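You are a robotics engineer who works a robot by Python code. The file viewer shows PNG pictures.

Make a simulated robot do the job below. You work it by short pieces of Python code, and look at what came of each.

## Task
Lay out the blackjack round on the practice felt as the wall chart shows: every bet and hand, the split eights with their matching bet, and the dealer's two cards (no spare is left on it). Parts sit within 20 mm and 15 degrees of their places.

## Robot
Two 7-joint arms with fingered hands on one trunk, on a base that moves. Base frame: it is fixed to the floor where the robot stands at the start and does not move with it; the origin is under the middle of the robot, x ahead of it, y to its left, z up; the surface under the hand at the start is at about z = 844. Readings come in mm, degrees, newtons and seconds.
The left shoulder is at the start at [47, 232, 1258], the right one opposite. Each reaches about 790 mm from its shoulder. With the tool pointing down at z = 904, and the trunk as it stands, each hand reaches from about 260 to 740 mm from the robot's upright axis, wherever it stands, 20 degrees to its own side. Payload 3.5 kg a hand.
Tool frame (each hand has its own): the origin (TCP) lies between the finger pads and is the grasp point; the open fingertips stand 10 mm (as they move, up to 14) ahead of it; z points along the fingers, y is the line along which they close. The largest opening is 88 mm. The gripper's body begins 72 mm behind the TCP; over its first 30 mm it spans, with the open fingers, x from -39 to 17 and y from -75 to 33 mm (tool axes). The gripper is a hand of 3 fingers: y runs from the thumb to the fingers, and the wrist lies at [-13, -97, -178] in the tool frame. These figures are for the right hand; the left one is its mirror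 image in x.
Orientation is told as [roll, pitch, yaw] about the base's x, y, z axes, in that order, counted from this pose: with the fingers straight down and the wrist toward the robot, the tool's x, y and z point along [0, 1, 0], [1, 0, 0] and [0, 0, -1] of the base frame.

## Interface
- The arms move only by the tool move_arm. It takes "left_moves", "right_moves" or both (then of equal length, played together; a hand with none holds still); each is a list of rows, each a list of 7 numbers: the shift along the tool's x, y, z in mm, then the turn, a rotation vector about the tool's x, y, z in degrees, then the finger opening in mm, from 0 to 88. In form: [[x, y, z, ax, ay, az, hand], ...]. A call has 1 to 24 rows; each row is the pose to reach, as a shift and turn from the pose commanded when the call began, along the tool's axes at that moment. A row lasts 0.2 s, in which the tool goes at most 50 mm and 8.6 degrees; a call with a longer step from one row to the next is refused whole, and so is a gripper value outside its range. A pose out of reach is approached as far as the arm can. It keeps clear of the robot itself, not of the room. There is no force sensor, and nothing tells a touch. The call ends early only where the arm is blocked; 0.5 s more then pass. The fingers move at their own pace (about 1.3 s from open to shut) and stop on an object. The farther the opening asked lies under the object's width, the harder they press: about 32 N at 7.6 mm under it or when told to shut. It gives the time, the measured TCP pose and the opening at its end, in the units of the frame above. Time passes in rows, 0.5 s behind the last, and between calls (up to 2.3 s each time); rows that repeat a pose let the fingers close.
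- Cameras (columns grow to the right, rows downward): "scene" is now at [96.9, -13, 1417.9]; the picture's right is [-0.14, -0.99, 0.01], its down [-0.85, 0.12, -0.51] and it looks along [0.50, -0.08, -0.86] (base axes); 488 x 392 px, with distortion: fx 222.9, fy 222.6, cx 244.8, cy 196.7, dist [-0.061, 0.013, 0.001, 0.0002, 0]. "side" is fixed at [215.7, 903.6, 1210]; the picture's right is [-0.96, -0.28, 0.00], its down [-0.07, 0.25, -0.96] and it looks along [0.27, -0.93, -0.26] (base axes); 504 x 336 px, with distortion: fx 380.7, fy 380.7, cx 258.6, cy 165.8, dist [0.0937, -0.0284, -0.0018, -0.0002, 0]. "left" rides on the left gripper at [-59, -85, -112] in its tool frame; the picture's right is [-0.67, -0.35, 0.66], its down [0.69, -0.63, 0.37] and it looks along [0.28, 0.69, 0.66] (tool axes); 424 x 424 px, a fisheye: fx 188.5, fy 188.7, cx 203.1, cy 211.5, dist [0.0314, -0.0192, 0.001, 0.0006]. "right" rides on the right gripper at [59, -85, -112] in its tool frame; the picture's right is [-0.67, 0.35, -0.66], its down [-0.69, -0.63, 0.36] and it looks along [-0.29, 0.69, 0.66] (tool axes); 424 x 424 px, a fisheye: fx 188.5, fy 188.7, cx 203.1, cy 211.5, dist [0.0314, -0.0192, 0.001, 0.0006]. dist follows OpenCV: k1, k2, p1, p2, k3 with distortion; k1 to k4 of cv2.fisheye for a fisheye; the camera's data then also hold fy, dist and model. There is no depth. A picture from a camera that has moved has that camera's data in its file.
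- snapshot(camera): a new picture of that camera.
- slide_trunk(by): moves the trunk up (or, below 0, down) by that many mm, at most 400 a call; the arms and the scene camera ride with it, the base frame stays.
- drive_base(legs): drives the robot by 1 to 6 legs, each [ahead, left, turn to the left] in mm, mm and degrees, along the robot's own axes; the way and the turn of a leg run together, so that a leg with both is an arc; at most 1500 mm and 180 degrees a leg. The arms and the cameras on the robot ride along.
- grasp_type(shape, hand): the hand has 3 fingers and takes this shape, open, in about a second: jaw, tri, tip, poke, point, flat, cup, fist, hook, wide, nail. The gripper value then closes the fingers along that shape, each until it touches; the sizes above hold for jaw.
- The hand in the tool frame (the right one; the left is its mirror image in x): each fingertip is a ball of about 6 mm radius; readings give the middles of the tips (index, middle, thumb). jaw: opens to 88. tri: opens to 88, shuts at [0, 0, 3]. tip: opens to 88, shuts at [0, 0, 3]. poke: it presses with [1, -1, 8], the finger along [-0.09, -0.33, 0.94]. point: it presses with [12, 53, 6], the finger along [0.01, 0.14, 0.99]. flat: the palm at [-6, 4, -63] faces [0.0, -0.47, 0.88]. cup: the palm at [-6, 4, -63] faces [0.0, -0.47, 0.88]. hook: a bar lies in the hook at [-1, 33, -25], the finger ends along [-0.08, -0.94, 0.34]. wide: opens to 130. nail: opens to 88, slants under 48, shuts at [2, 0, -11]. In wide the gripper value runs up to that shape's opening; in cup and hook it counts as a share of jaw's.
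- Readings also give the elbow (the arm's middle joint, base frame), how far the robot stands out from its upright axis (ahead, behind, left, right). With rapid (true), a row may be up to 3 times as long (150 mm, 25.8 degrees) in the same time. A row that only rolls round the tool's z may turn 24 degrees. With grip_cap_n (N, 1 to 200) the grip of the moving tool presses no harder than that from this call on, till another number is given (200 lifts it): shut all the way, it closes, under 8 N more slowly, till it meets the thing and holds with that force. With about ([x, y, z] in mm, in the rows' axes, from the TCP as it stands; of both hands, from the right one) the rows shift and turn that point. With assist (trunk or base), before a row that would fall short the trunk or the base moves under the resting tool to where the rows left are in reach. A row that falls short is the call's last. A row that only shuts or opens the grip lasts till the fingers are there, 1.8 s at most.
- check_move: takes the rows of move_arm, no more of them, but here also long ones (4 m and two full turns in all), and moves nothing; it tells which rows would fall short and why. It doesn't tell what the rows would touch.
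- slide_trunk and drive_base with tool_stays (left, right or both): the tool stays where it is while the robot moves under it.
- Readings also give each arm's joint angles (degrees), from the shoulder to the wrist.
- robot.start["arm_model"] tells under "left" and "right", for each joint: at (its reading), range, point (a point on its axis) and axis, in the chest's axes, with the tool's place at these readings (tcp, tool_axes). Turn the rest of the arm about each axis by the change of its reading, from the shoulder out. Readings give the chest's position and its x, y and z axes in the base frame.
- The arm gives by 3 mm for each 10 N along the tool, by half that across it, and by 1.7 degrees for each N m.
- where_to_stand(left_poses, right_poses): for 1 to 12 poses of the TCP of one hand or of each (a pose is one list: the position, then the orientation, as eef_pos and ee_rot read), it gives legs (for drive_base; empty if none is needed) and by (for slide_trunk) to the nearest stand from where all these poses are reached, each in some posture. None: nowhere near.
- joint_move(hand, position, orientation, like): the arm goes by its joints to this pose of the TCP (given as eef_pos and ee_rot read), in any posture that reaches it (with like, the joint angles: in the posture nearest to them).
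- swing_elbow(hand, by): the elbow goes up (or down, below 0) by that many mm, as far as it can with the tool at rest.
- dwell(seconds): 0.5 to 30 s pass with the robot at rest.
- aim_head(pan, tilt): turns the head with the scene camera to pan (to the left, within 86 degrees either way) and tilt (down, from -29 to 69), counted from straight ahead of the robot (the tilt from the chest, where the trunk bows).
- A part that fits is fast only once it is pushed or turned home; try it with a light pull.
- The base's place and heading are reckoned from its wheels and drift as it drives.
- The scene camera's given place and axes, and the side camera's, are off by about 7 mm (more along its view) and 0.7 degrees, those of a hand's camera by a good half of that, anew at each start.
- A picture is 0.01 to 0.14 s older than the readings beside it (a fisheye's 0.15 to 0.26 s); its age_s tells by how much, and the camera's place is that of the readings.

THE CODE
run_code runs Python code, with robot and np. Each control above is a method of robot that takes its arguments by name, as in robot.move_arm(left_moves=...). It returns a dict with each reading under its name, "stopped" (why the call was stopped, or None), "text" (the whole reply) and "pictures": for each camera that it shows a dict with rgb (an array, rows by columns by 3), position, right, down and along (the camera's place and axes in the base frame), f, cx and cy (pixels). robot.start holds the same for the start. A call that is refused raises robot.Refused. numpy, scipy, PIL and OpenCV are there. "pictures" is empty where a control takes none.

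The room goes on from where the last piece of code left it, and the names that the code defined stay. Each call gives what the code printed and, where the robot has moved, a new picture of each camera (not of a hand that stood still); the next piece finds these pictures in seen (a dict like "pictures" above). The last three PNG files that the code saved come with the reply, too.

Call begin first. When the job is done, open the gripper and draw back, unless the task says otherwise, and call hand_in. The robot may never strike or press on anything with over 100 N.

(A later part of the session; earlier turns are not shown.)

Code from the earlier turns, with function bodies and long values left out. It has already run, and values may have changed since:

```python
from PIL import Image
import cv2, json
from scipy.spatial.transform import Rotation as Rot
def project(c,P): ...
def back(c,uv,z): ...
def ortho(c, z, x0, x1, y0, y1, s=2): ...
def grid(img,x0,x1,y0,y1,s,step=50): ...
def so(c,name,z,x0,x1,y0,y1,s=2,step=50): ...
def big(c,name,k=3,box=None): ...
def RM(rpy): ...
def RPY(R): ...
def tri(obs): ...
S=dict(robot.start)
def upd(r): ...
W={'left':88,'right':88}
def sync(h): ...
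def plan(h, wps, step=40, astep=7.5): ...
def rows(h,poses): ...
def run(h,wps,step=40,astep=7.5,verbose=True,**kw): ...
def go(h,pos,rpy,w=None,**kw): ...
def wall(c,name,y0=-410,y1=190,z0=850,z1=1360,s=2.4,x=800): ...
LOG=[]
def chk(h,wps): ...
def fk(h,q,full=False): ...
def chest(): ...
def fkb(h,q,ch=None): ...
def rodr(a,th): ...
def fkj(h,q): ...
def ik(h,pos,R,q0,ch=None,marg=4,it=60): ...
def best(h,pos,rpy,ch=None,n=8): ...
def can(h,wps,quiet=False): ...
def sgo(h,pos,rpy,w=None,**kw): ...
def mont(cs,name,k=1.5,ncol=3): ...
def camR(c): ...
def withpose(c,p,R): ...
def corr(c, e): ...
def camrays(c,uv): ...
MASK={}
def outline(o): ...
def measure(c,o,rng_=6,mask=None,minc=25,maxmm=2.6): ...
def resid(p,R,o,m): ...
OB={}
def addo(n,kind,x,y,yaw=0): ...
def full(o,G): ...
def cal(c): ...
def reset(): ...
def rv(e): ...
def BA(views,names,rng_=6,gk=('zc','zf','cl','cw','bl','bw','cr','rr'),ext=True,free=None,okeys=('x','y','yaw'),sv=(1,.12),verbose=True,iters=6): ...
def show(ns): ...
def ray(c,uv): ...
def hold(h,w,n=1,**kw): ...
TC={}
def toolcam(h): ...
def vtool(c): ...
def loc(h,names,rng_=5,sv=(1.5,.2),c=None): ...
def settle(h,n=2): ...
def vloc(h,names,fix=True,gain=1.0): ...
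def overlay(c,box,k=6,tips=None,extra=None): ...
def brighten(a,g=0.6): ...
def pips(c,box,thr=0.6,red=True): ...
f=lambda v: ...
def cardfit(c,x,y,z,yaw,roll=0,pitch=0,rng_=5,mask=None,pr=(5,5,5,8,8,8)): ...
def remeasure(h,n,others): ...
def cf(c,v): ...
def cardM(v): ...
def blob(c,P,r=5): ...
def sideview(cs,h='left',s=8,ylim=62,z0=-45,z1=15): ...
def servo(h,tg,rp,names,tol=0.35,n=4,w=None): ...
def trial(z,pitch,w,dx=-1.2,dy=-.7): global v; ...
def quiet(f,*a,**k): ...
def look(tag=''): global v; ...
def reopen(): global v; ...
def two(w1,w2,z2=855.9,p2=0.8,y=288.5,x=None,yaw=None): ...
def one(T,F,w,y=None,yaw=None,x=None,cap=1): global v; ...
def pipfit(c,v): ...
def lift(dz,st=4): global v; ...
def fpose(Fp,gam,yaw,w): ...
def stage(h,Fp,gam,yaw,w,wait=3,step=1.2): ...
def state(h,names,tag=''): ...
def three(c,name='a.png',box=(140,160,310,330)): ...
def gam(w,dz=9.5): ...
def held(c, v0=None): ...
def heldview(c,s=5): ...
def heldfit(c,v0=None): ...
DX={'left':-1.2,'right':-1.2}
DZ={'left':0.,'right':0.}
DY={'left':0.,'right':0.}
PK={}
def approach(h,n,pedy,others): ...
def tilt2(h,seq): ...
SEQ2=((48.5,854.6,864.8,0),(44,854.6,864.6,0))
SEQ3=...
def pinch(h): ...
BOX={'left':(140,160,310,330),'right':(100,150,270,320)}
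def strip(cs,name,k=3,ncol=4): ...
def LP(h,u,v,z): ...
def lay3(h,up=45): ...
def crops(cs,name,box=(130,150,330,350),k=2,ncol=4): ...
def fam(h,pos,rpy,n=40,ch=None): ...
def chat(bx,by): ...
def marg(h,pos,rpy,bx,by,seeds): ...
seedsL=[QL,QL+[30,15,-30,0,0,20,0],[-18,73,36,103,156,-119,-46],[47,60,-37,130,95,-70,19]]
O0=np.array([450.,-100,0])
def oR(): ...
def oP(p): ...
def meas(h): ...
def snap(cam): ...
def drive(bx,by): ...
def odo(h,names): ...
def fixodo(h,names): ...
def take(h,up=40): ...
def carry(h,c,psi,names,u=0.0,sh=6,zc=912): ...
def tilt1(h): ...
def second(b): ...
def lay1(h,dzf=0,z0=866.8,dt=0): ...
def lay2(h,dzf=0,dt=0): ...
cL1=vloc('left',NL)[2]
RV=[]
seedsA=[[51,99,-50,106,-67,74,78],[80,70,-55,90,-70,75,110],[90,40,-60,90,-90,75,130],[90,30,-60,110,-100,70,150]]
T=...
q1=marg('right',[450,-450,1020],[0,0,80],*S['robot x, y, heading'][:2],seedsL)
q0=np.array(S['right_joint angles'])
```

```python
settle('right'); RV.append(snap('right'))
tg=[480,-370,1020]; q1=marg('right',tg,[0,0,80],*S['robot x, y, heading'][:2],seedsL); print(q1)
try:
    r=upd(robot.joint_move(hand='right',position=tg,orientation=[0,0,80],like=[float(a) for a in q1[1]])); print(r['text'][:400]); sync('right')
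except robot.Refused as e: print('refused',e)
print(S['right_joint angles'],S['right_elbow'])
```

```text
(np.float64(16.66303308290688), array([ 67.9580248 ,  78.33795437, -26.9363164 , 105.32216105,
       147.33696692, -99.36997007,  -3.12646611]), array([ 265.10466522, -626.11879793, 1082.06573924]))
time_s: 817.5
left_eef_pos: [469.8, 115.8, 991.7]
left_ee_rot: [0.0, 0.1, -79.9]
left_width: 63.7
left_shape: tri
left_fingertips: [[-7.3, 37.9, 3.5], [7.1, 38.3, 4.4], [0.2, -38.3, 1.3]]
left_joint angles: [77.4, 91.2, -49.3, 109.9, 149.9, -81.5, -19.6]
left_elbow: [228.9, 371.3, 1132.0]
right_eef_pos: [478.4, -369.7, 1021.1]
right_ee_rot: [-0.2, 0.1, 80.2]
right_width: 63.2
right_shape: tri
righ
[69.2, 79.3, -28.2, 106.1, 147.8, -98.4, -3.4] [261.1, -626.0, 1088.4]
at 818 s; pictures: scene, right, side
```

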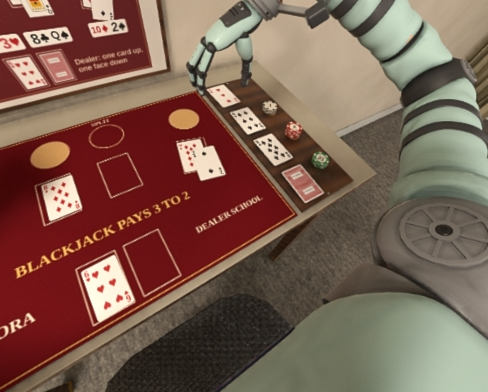

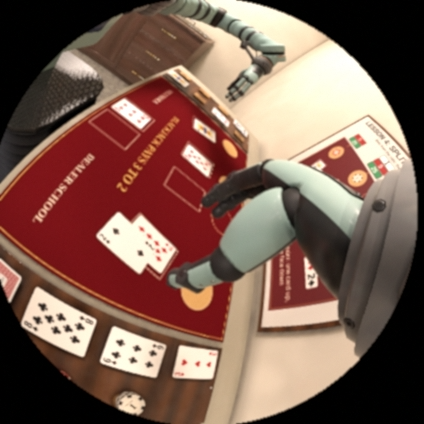

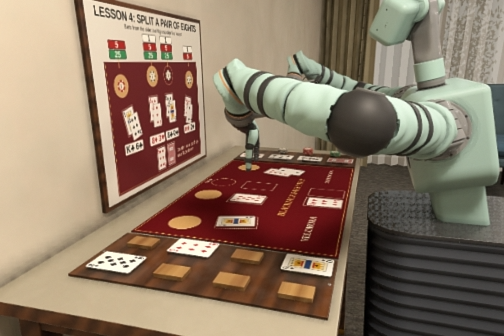

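```python
for pos,rp in(([500,-260,915],[0,-8,90]),([540,-150,910],[0,0,60]),([520,-200,920],[0,5,20]),([480,-380,920],[0,0,20]),([500,-400,915],[0,0,-20]),([560,-420,915],[0,0,60]),([560,-480,905],[0,-2,90]),([430,-480,905],[0,-2,90])):
    r=sgo('right',pos,rp,64,step=30,verbose=False)
    if r is None: continue
    settle('right'); RV.append(snap('right'))
def toolcam(h):
    A=[];B=[]
    for c in LOG:
        if c['name']==h:
            o=c.get('ODO',np.zeros(3)); Ro=Rot.from_euler('z',o[2],degrees=True).as_matrix()
            p=Ro@(np.array(c['S'][h+'_eef_pos'])-O0)+O0+[o[0],o[1],0]; R=Ro@RM(c['S'][h+'_ee_rot']); A.append(R.T@(c['position']-p)); B.append(R.T@camR(c))
    print(np.round(np.median(A,0),2),np.round(np.std(A,0),2),len(A))
    TC[h]=(np.median(A,0),Rot.from_matrix(B).mean().as_matrix()); return TC[h]
toolcam('right'); print(TC['left'])
m=MASK['right']; Image.fromarray(np.vstack([np.hstack([(c['rgb']*(0.4+0.6*(m>0))[...,None]).astype(np.uint8) for c in (RV[6:]+RV)[i:i+4]]) for i in(0,4)])).save('m.png')
```

```text
q [63.0, 57.4, -33.1, 102.8, 130.6, -87.8, -14.0] elbow [313.5, -571.7, 994.9]
   q [78.4, 43.7, -49.1, 101.0, 97.0, -81.9, 31.9] elbow [372.9, -492.7, 1016.8]
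   q [86.4, 52.4, -59.0, 114.7, 91.6, -98.2, 90.3] elbow [369.9, -517.4, 1065.7]
   q [60.7, 90.3, -41.8, 130.2, 91.0, -70.8, 63.0] elbow [213.0, -650.2, 1102.2]
   q [72.0, 82.0, -52.2, 129.7, 90.0, -105.2, 119.5] elbow [258.3, -627.8, 1094.0]
   q [61.6, 75.7, -37.0, 92.9, 127.8, -79.3, -11.1] elbow [264.5, -626.9, 1049.7]
   q [65.0, 69.6, -36.1, 69.0, 152.2, -110.3, -40.7] elbow [288.1, -609.0, 1041.0]
   q [33.6, 93.6, -20.4, 103.6, 156.7, -88.5, -47.9] elbow [167.5, -665.6, 1089.3]
[  58.43  -85.27 -112.59] [0.87 0.56 0.8 ] 18
(array([ -58.09480411,  -85.29281847, -112.31276793]), array([[-0.66978601,  0.68577599,  0.28477707],
       [-0.34936178, -0.62944191,  0.69408157],
       [ 0.6552351 ,  0.3653959 ,  0.66117531]]))
at 836 s; pictures: scene, right, side, m.png
```

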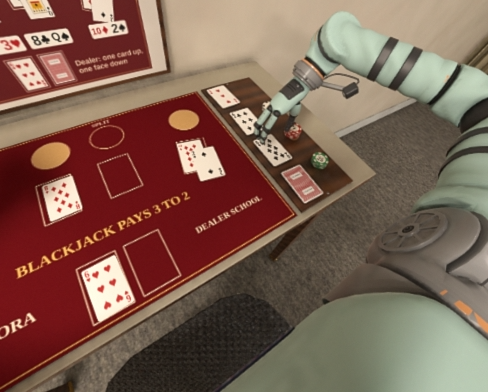

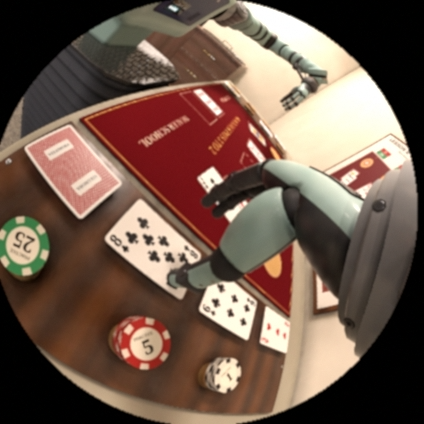

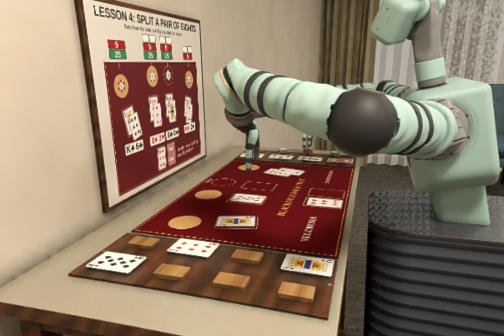

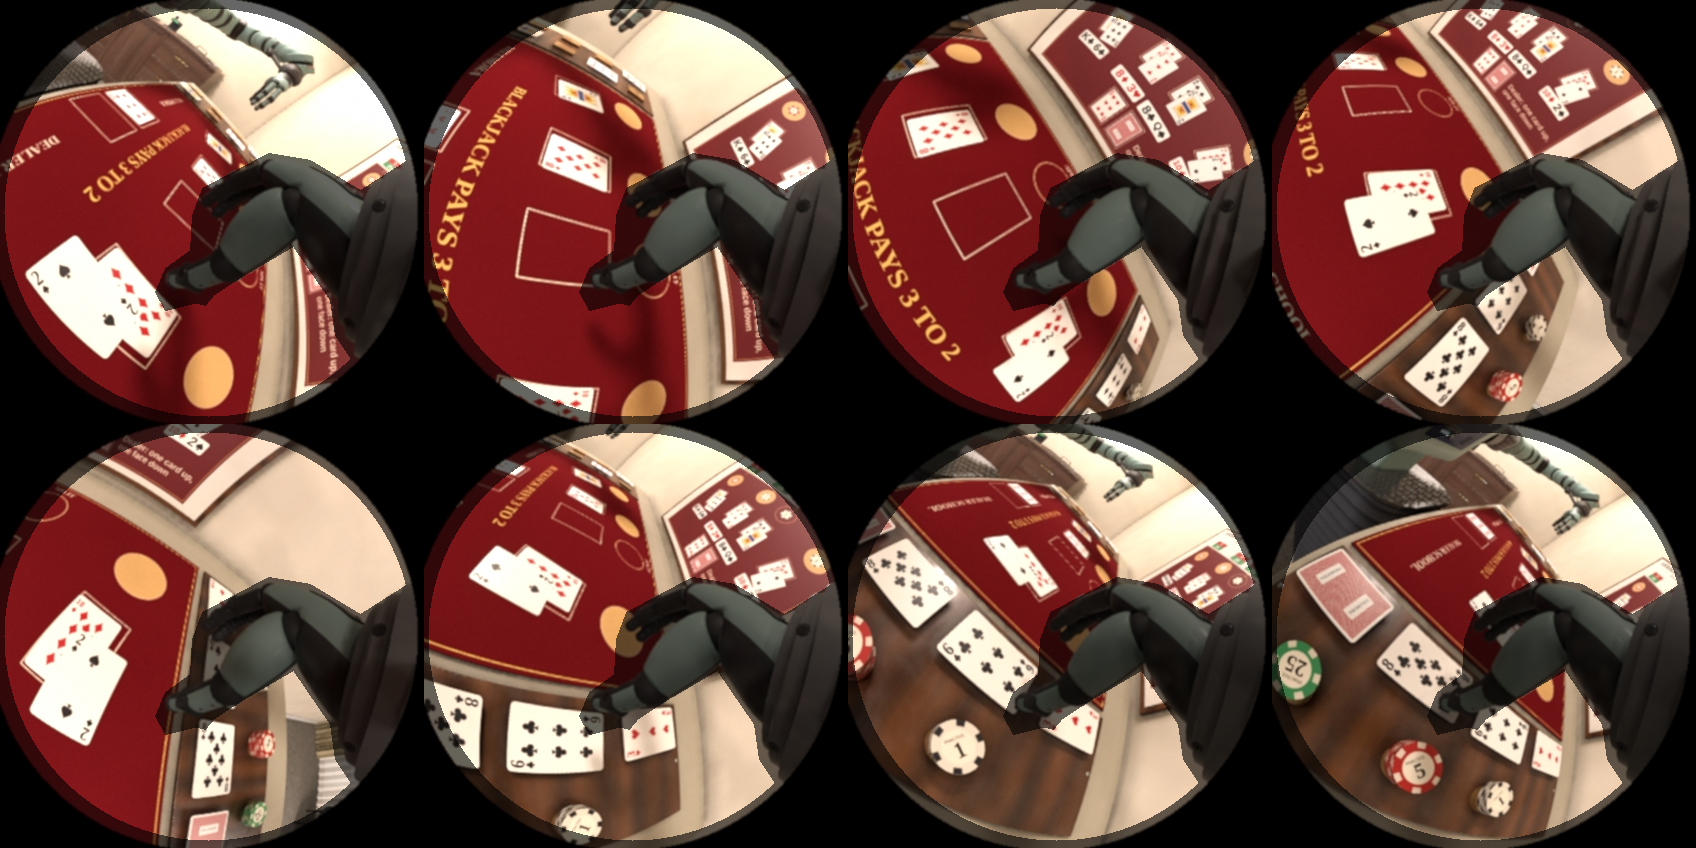

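```python
RC=['3h','6c','8c','bk']; FN=['b3','dr','c1','c2','c3','c4']; PN=['8dP','KP','6hP','2sP']
NR=RC+FN+PN
for c in RV: c.pop('dv',None)
for r_ in(8,5,3,2.5): BA(RV,NR,r_,gk=(),free=RC)
print([(n,np.round([OB[n]['x'],OB[n]['y'],OB[n]['yaw']],1)) for n in RC])
print(np.round([c['dv'] for c in RV],2))
for c in RV:
    p,R=vtool(c); o=c['ODO']; print(np.round(p-oP(c['S']['right_eef_pos']),1),end=' ')
```

```text
right [-0.73  7.93  6.   -0.08  0.11  0.2 ] sd [0.34 0.33 0.3  0.05 0.06 0.04]
n 1472 med px 0.156 {} []
right [-0.47  7.9   6.41 -0.2   0.09  0.25] sd [0.3  0.29 0.28 0.04 0.04 0.04]
n 2075 med px 0.157 {} []
right [-0.47  7.92  6.42 -0.19  0.09  0.25] sd [0.3  0.29 0.28 0.04 0.04 0.04]
n 2076 med px 0.153 {} []
right [-0.46  7.92  6.42 -0.19  0.08  0.25] sd [0.3  0.29 0.28 0.04 0.04 0.04]
n 2067 med px 0.15 {} []
[('3h', array([ 651.1, -477.5,    2.5])), ('6c', array([ 536.9, -483.1,   -1.5])), ('8c', array([ 425.5, -482.9,   -0.1])), ('bk', array([ 314.4, -482.8,   -2.4]))]
[[-1.28 -1.59 -0.59 -0.06 -0.03  0.15]
 [ 0.57 -0.48  1.37  0.05  0.07  0.12]
 [ 0.61  0.52  0.96 -0.04  0.06 -0.12]
 [ 1.84  0.22  0.61  0.05  0.06  0.07]
 [-0.57  0.36 -0.45  0.03 -0.03  0.12]
 [-0.72  0.77  1.07 -0.09  0.03 -0.04]
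 [-0.63  1.07 -0.55 -0.13  0.16  0.16]
 [ 0.48  0.43 -1.21  0.04 -0.12 -0.38]
 [-0.1  -1.6  -1.72 -0.07 -0.16 -0.11]
 [-0.21 -0.82 -0.19  0.25  0.1  -0.11]
 [-1.03  0.45 -0.85  0.02 -0.07  0.18]
 [ 0.06 -0.72 -1.07 -0.05 -0.12 -0.07]
 [-0.44  0.37  1.08  0.05  0.05  0.02]
 [ 1.4   1.52  1.95 -0.08 -0.    0.03]]
[-0.6  1.8 -0.3] [2.  0.4 0.2] [1.2 0.4 0.2] [1.2 1.1 0. ] [-0.6 -0.6 -0.6] [ 1.8 -0.9 -0.1] [ 1.3 -1.4  0.1] [-0.5 -0.1  0.1] [-0.5  0.6  0.7] [-0.8  1.8 -0. ] [-0.4  0.6  0. ] [-0.8 -0.6  0.3] [ 0.4 -0.5  0.5] [ 2.4  1.1 -0.5]
at 836 s; pictures: none, as the robot has not moved
```

```python
def tipsov(c,box,k=6):
    h=c['name']; p,R=vtool(c); im=cv2.resize(brighten(c['rgb'],.6)[box[1]:box[3],box[0]:box[2]],None,fx=k,fy=k,interpolation=cv2.INTER_CUBIC).copy(); kc=cal(c)
    for t in c['S'][h+'_fingertips']:
        P=p+R@np.array(t); d=P-kc['position']; d/=np.linalg.norm(d); a=np.cross(d,[0,0,1]); a/=np.linalg.norm(a); b=np.cross(d,a)
        th=np.linspace(0,2*np.pi,24); uv=project(kc,P+6*(np.cos(th)[:,None]*a+np.sin(th)[:,None]*b))
        for u in uv: cv2.circle(im,tuple(((u-box[:2]+.5)*k).astype(int).tolist()),1,(0,255,255),-1)
    return im
Image.fromarray(np.hstack([tipsov(cL1,np.array([150,180,260,320])),tipsov(RV[7],np.array([146,170,256,310])),tipsov(RV[0],np.array([146,170,256,310]))])).save('m.png')
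```

```text
at 836 s; pictures: m.png
```

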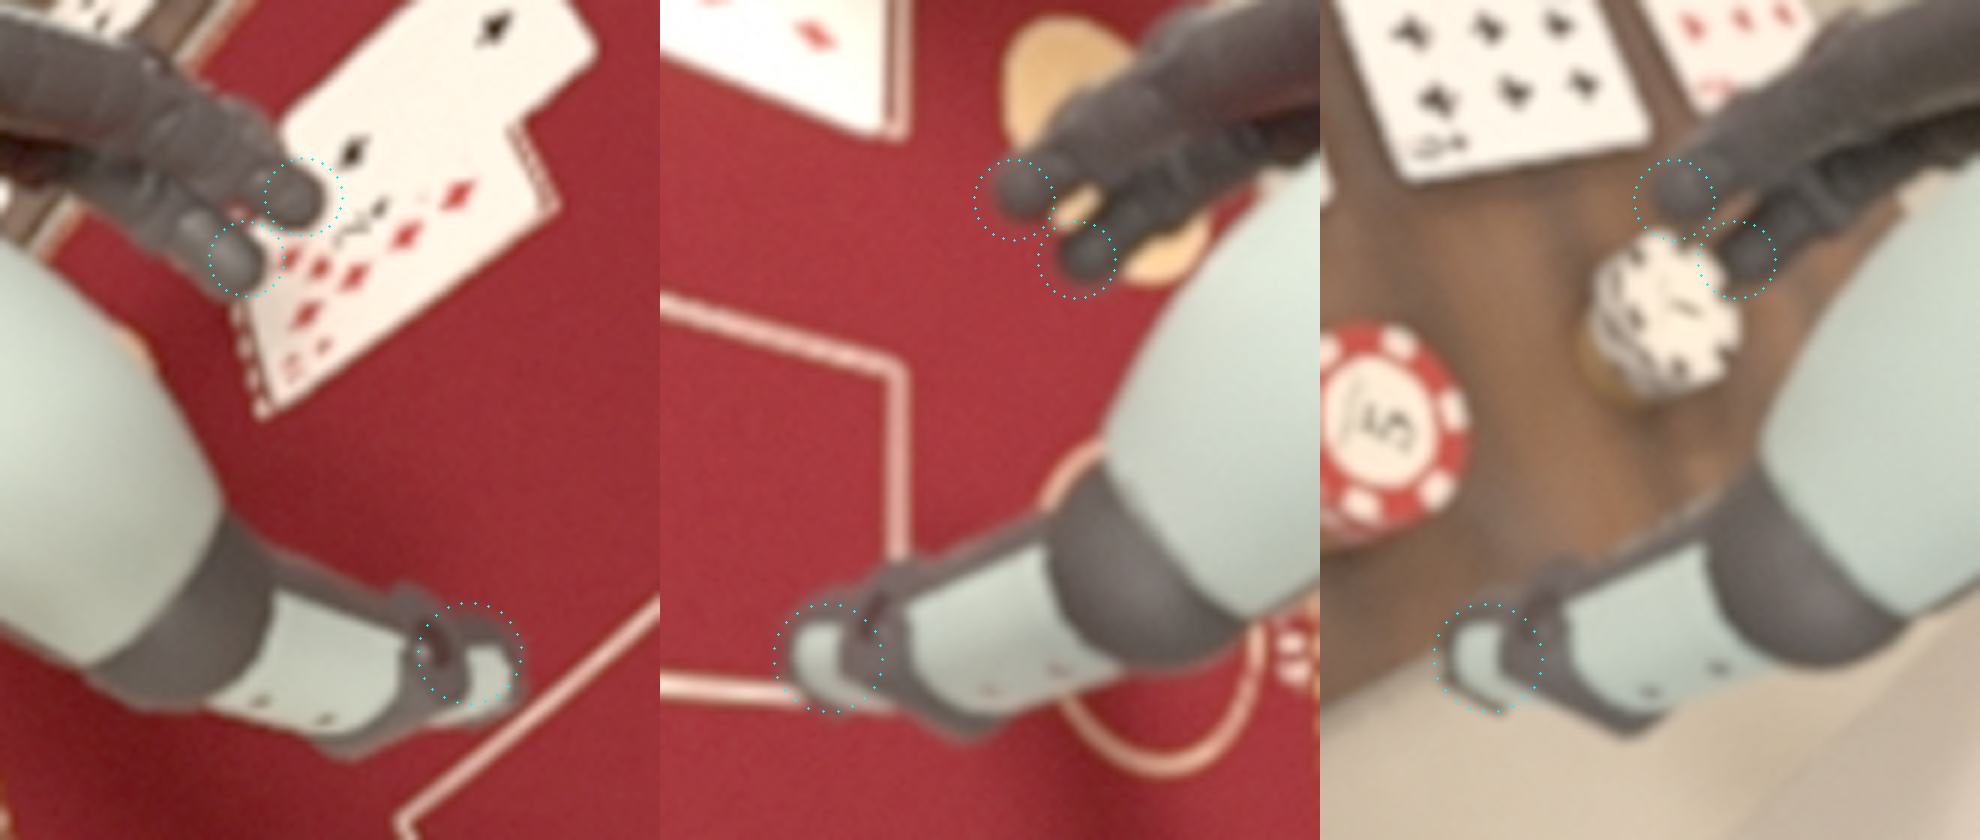

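```python
sgo('right',[440,-330,915],[0,0,90],56,step=30,verbose=False)
sgo('right',[455,-170,890],[0,0,90],56,step=25,verbose=False); vloc('right',NR)
servo('right',[455,-170,859],[0,0,90],NR)
for z in np.arange(858,851.4,-.8):
    go('right',[455,-170,z],[0,0,90],step=1,verbose=False); p,R,c=quiet(vloc,'right',NR,fix=False)
    print(round(z,1),'vis',np.round(p,2),np.round(RPY(R),2),'read',S['right_eef_pos'][2],S['right_fingertips'],S['right_width'],c['nobs'])
go('right',[455,-170,890],[0,0,90],step=5,verbose=False)
```

```text
q [58.0, 76.1, -34.0, 116.3, 136.2, -84.8, -16.3] elbow [253.1, -628.7, 1045.0]
   q [73.4, 49.9, -49.6, 111.4, 114.3, -80.9, 4.0] elbow [354.1, -524.9, 1011.4]
  vis [ 458.2 -170.   888.1] [ 0.17 -0.22 90.04] d [ 3.2  0.  -1.9] [0.2 0.2 0. ] n 108 read [459.8, -172.3, 888.6] w 55.5
  vis [ 454.3 -170.3  860.4] [ 0.24  0.04 90.05] d [-0.7 -0.3  1.4] [-0.   0.2  0. ] n 92 read [456.0, -174.0, 860.6] w 55.5
  vis [ 455.4 -169.8  859. ] [-0.16  0.31 90.04] d [ 0.4  0.2 -0. ] [-0.3 -0.2  0. ] n 92 read [458.3, -173.3, 858.3] w 55.5
858.0 vis [ 455.55 -169.48  857.94] [-0.37 -0.08 90.03] read 859.0 [[7.4, 34.0, 3.1], [-6.7, 34.6, 2.7], [0.1, -33.4, 1.5]] 55.5 91
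857.2 vis [ 456.03 -169.7   857.48] [-0.38 -0.1  90.03] read 858.5 [[7.4, 34.0, 3.1], [-6.7, 34.6, 2.7], [0.1, -33.4, 1.5]] 55.5 92
856.4 vis [ 455.59 -170.33  856.57] [-0.38 -0.08 90.03] read 856.5 [[7.4, 34.0, 3.1], [-6.7, 34.6, 2.7], [0.1, -33.4, 1.5]] 55.5 92
855.6 vis [ 455.66 -170.23  855.79] [-0.39 -0.08 90.04] read 855.2 [[7.4, 34.0, 3.1], [-6.7, 34.6, 2.7], [0.1, -33.4, 1.5]] 55.5 92
854.8 vis [ 455.36 -169.89  855.21] [-0.39 -0.09 90.03] read 854.7 [[7.4, 34.0, 3.1], [-6.7, 34.6, 2.7], [0.1, -33.4, 1.5]] 55.5 90
854.0 vis [ 455.5  -169.78  854.37] [-0.39 -0.08 90.05] read 854.7 [[7.4, 34.0, 3.1], [-6.7, 34.6, 2.7], [0.1, -33.4, 1.5]] 55.5 92
853.2 vis [ 455.28 -169.44  854.08] [-0.39 -0.13 90.04] read 853.7 [[7.4, 34.0, 3.1], [-6.7, 34.6, 2.7], [0.1, -33.4, 1.5]] 55.5 91
852.4 vis [ 455.66 -169.65  853.82] [-0.41 -0.33 90.1 ] read 853.4 [[7.0, 34.6, 3.3], [-6.7, 34.6, 2.7], [0.1, -33.4, 1.5]] 54.0 92
851.6 vis [ 455.46 -170.05  853.88] [-0.52 -0.41 90.06] read 853.5 [[6.4, 34.3, 4.3], [-6.7, 34.6, 2.7], [0.1, -33.4, 1.5]] 55.9 91
at 855 s; pictures: scene, right, side
```

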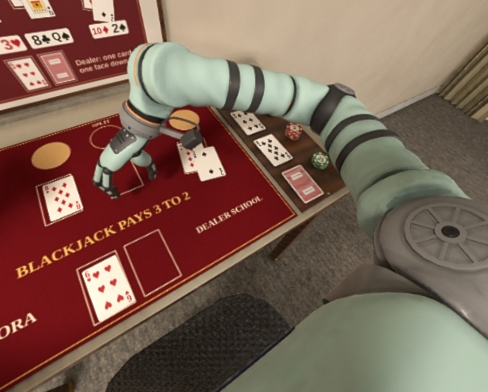

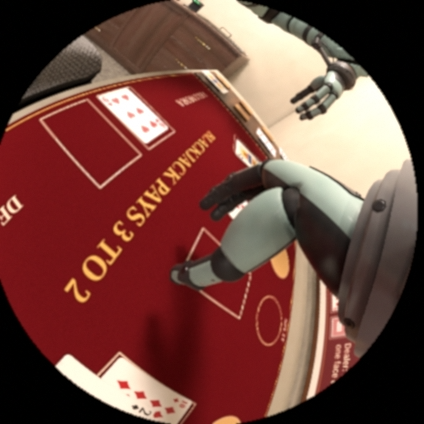

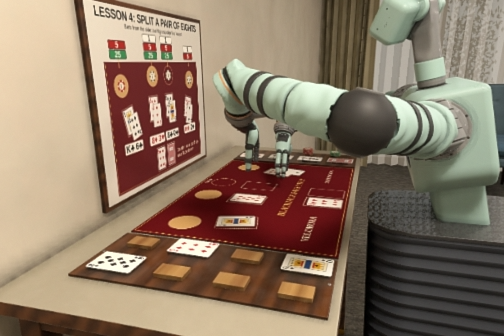

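```python
DZ['right']=0.2
ims=[]
for c in (RV[0],RV[1],RV[4],RV[10]):
    ims.append(np.array(grid(brighten(ortho(cal(c),848,250,720,-630,-400,2),.55),250,720,-630,-400,2,20)))
Image.fromarray(np.hstack(ims)).save('o.png')
cl=[c for c in LOG if c['name']=='left' and 'dv' in c and 640<c['S']['time_s']<700 and abs(c['S']['left_eef_pos'][1]-295)<10 and c['S']['left_eef_pos'][2]>925]
Image.fromarray(np.array(grid(brighten(ortho(cal(cl[-1]),848,250,720,210,440,2),.55),250,720,210,440,2,20))).save('o2.png')
```

```text
at 855 s; pictures: o.png, o2.png
```

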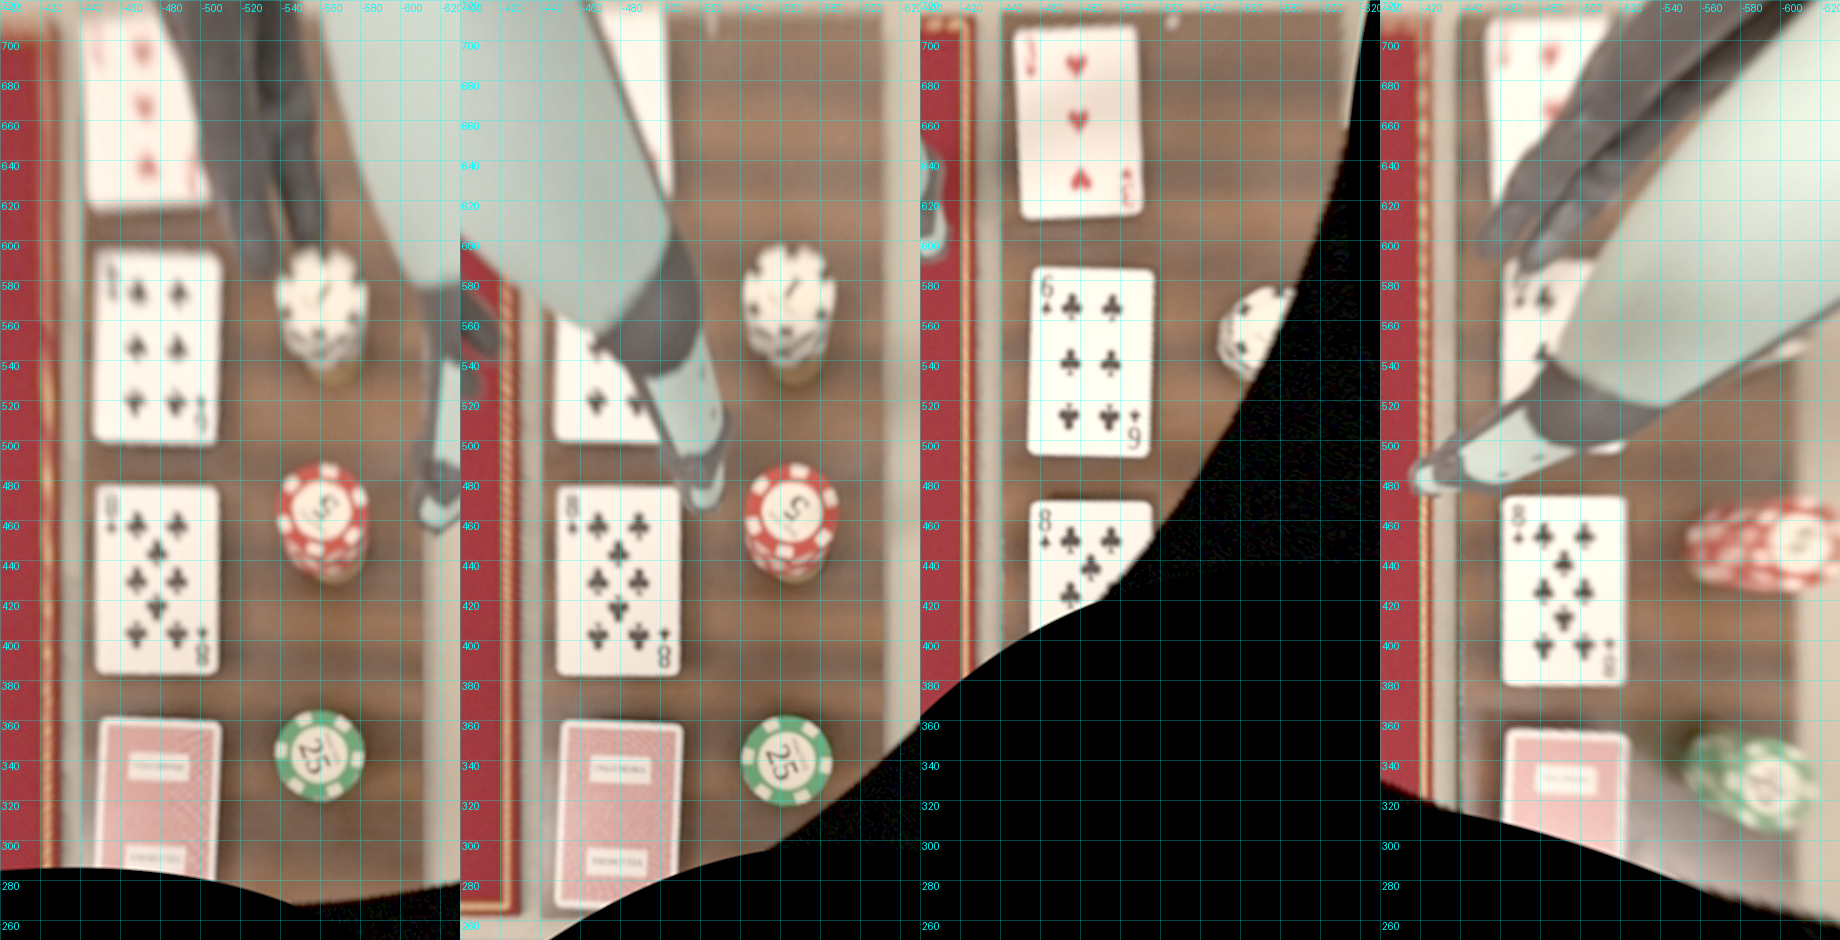

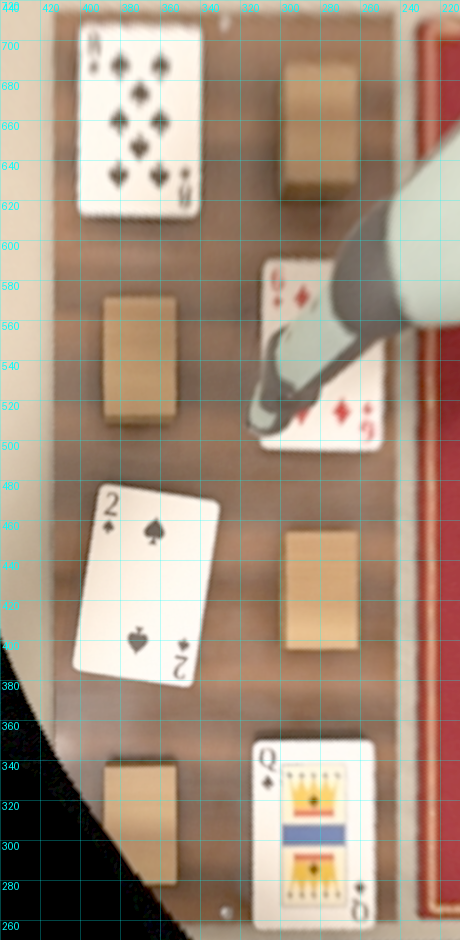

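```python
DX['right']=0; DY['right']=0
def tilt1(h):
    k=PK[h]; dz=DZ[h]; out=[]
    for w,zf,g in((56,856.3,-2.6),(52,856.3,-2.6),(48.5,855,-.8)):
        stage(h,[k['x'],k['yf'],zf+dz],g,k['Y0'],w); c=state(h,k['names'])
        if w==56: quiet(vloc,h,k['names'],gain=.6)
        if w<53:
            for cap in(1,2):
                if S[h+'_width']<w+1.2: break
                hold(h,w,4,grip_cap_n=cap); c=state(h,k['names'],'cap %g'%cap)
            if S[h+'_width']>=w+1.2: hold(h,w,1,grip_cap_n=1); crops(out+[c],'m.png',BX[h]); raise RuntimeError('card does not ride up')
            hold(h,w,1,grip_cap_n=1)
        out.append(c)
    return out
BX={'left':(130,150,330,350),'right':(76,140,276,340)}
sgo('right',[440,-330,915],[0,0,90],64,step=30,verbose=False)
sgo('right',[428,-480,912],[0,-1.8,90],64,step=25,verbose=False); vloc('right',NR)
c=approach('right','8c',-482.7,NR); three(c,'a.png',BOX['right'])
```

```text
q [57.9, 77.9, -35.0, 118.2, 135.6, -81.8, -17.4] elbow [249.3, -635.4, 1053.3]
   q [33.2, 97.1, -21.4, 105.2, 158.6, -85.8, -49.9] elbow [163.3, -667.8, 1106.1]
  vis [ 426.9 -479.7  910.6] [-0.07 -1.89 89.51] d [-1.1  0.3 -1.4] [ 0.1 -0.1 -0.5] n 140 read [428.0, -483.0, 910.0] w 63.8
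straddle [ 425.5 -487.1  858.8] [ 0.1 -1.7 89.6] elbow [164.5, -670.1, 1079.8]
at 867 s; pictures: scene, right, side, a.png
```

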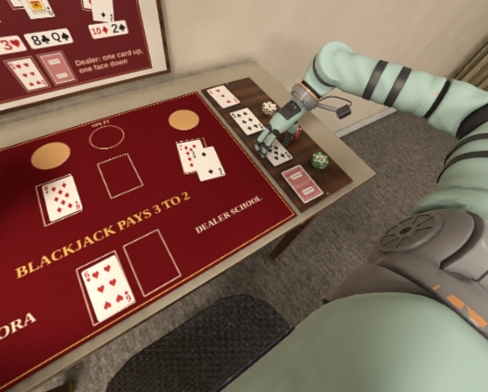

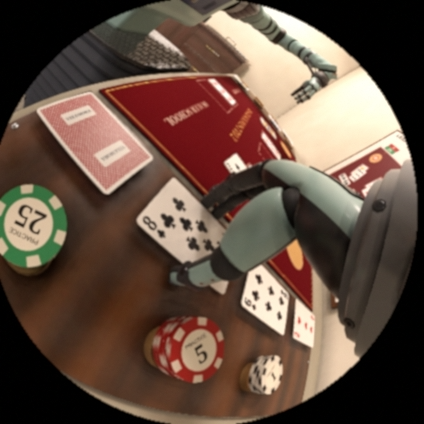

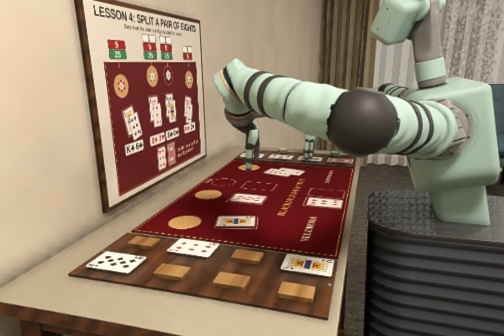

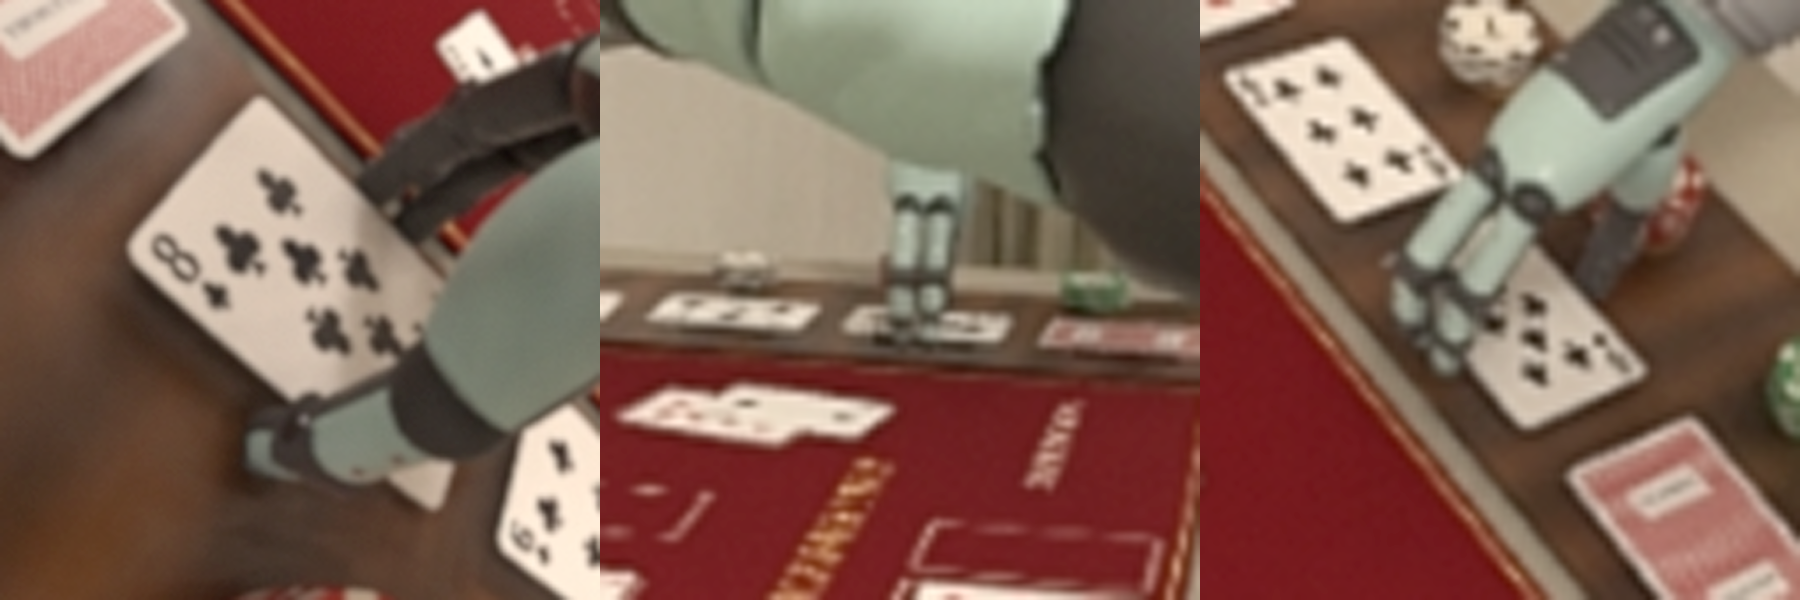

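```python
cs=[c]+tilt1('right')+tilt2('right',SEQ2); crops(cs,'m.png',BX['right'],ncol=3); three(cs[-1],'a.png',BOX['right'])
```

```text
w 56.0 rpy [-0.3 -2.4 89.9] finger [ 425.2 -452.3  856.4] thumb [ 425.1 -520.2  853.5] n 102
 w 51.2 rpy [-0.2 -2.4 89.9] finger [ 426.4 -453.3  856.1] thumb [ 426.3 -516.4  853.5] n 101
 w 47.4 rpy [-0.1 -0.9 90. ] finger [ 426.4 -454.4  855.2] thumb [ 426.4 -513.8  854.3] n 104
 w 48.0 rpy [-0.1  9.3 90. ] finger [ 425.9 -453.4  855.9] thumb [ 426.  -512.6  865.6] n 123
 w 43.9 rpy [ 0.3  9.7 90.1] finger [ 426.  -453.4  856. ] thumb [ 426.1 -508.5  865.3] n 123
at 878 s; pictures: scene, right, side, m.png, a.png
```

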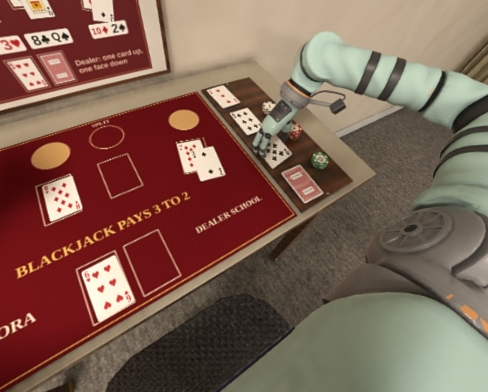

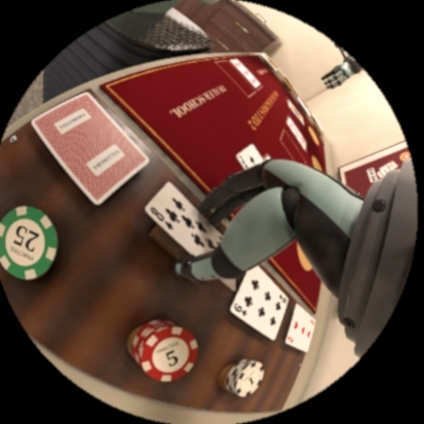

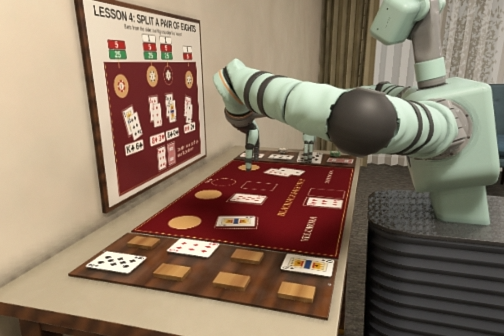

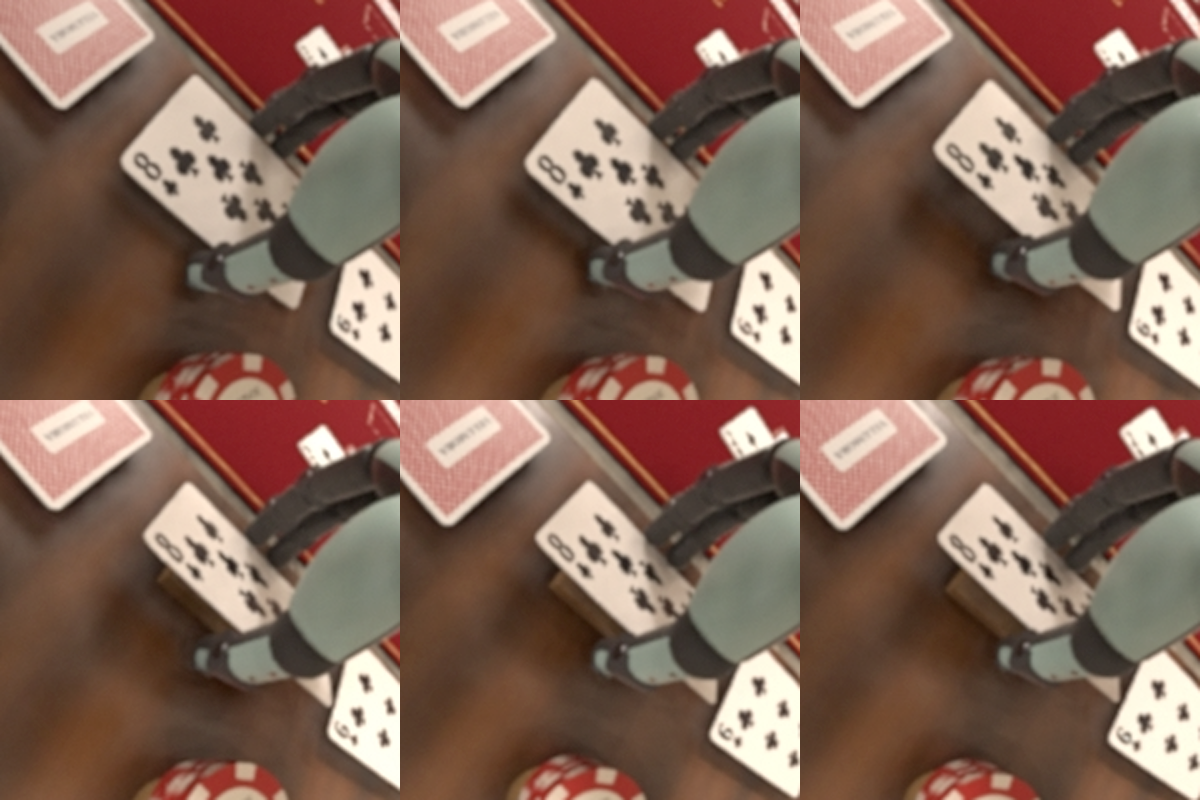

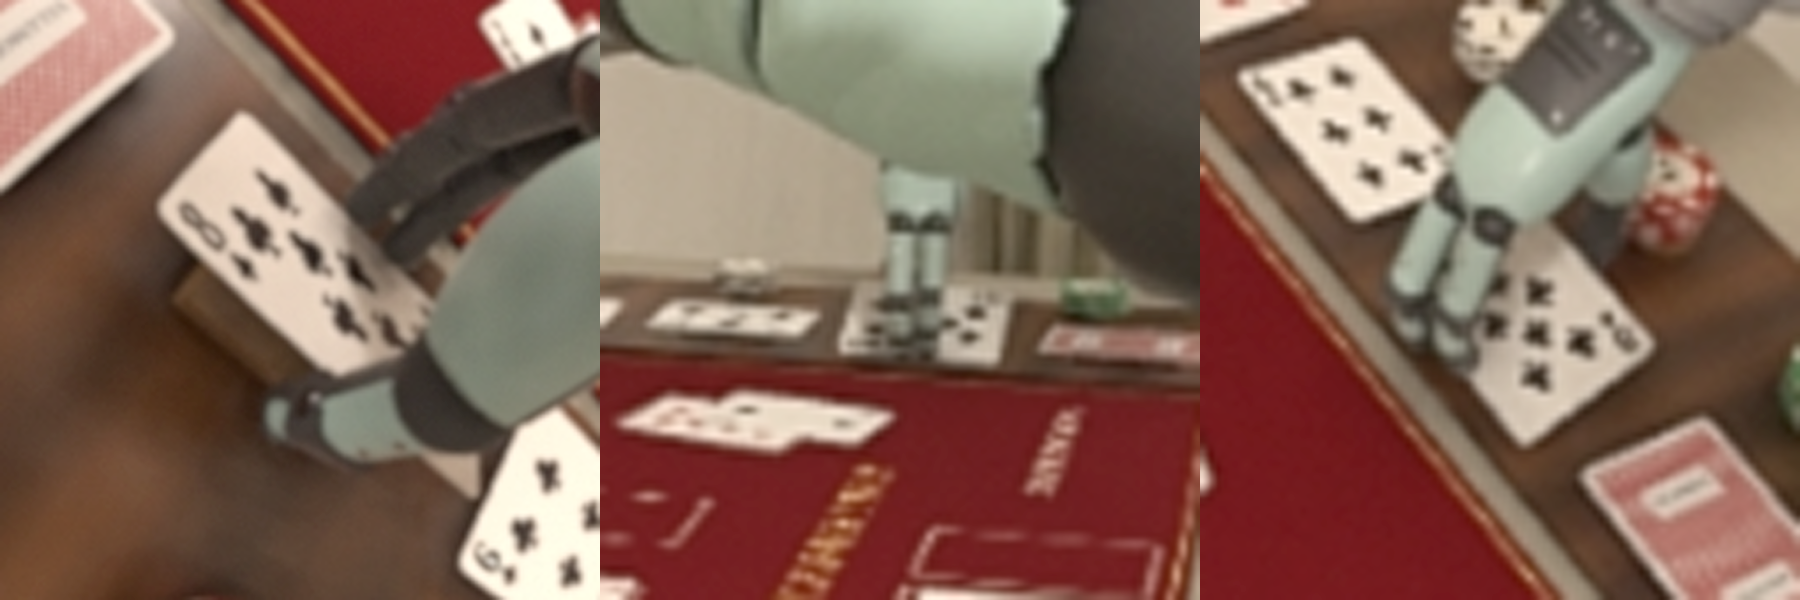

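```python
def tiltfit(c,x,y,s):
    out=[]
    for r0 in(20,30,40,50):
      for dy in(-4,0,4):
        v,k=cardfit(c,x,y+dy,848+28.8*np.sin(np.radians(r0)),0,-s*r0,0,rng_=5,pr=(5,8,5,12,3,5),mask=MT[c['name']])
        if v is not None: out.append((k,v))
    k,v=max(out,key=lambda o:o[0]); M=cardM(v); print('card',np.round(v,1),k,'low',np.round(v[:3]+M@[0,s*28.8,0],1),'high',np.round(v[:3]-M@[0,s*28.8,0],1)); return v
MT={}
m=np.ones((424,424),np.uint8); cv2.fillPoly(m,[np.array([[424,140],[250,150],[200,190],[196,212],[222,232],[215,250],[170,258],[168,285],[240,290],[424,424]])],0); MT['right']=m
for c in cs[2:]: tiltfit(c,425.5,-482,1)
Image.fromarray(np.array(grid(brighten(ortho(cal(cs[-1]),857,380,470,-530,-440,8),.55),380,470,-530,-440,8,10))).save('o.png')
```

```text
card [ 427.1 -478.   858.3  -19.     0.8   -1.2] 15 low [ 427.6 -450.7  849. ] high [ 426.7 -505.2  867.7]
card [ 427.2 -478.1  857.9  -20.2   -0.1   -0.8] 17 low [ 427.6 -451.1  848. ] high [ 426.8 -505.2  867.9]
card [ 426.1 -478.   862.6  -27.2   -0.9   -2.2] 17 low [ 427.3 -452.4  849.4] high [ 424.9 -503.6  875.7]
card [ 426.3 -476.4  862.8  -30.5   -0.4   -1.3] 18 low [ 426.9 -451.6  848.2] high [ 425.6 -501.2  877.4]
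at 878 s; pictures: o.png
```

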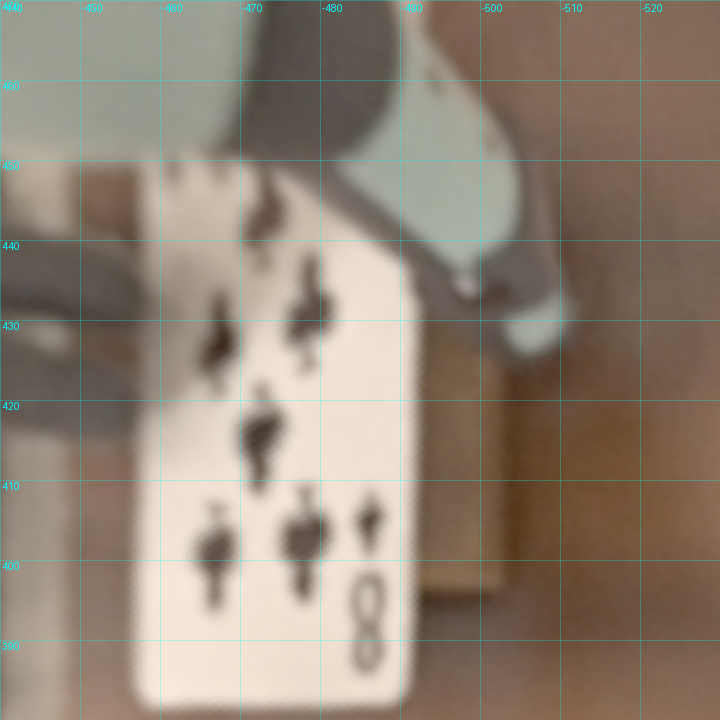

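```python
k=PK['right']; vloc('right',k['names'],gain=.8)
cs=tilt2('right',SEQ3[:4]); vloc('right',k['names'],gain=.6); cs+=tilt2('right',SEQ3[4:])
crops(cs,'m.png',BX['right'],k=1.5,ncol=5); three(cs[-1],'a.png',BOX['right'])
```

```text
vis [ 426.1 -480.4  863.5] [ 0.32  9.78 90.14] d [ 0.6 -0.5  0.8] [0.5 0.3 0.1] n 124 read [425.2, -483.0, 862.3] w 43.9
 w 40.0 rpy [-0.2 10.6 90. ] finger [ 425.6 -452.1  855. ] thumb [ 425.6 -503.2  864.5] n 129
 w 35.4 rpy [-0.3 11.3 90. ] finger [ 425.3 -451.8  855.2] thumb [ 425.3 -498.3  864.5] n 124
 w 32.0 rpy [-0.1 12.3 90. ] finger [ 424.8 -452.7  855.3] thumb [ 424.8 -495.7  864.7] n 125
 w 26.0 rpy [-0.2 13.6 90. ] finger [ 425.3 -454.5  854.6] thumb [ 425.2 -491.4  863.6] n 127
  vis [ 425.3 -472.3  862.1] [-0.19 13.61 89.98] d [-0.3 -0.6 -0.5] [-0.2 -0.2  0. ] n 127 read [425.0, -473.8, 860.6] w 26.0
 w 22.4 rpy [ 0.2 14.1 90.1] finger [ 425.7 -453.8  855.2] thumb [ 425.7 -487.1  863.6] n 127
 w 18.3 rpy [-0.2 14.2 90. ] finger [ 425.6 -454.3  856.8] thumb [ 425.6 -483.7  864.2] n 128
 w 14.2 rpy [-0.2 11.3 89.9] finger [ 425.5 -455.2  859.3] thumb [ 425.5 -480.9  864.4] n 130
 w 11.7 rpy [ 0.1  5.8 89.9] finger [ 425.7 -454.1  862.8] thumb [ 425.6 -477.6  865.2] n 127
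 w 5.8 rpy [-0.3  0.1 89.8] finger [ 425.8 -455.3  866.3] thumb [ 425.7 -473.1  866.4] n 122
at 895 s; pictures: scene, right, side, m.png, a.png
```

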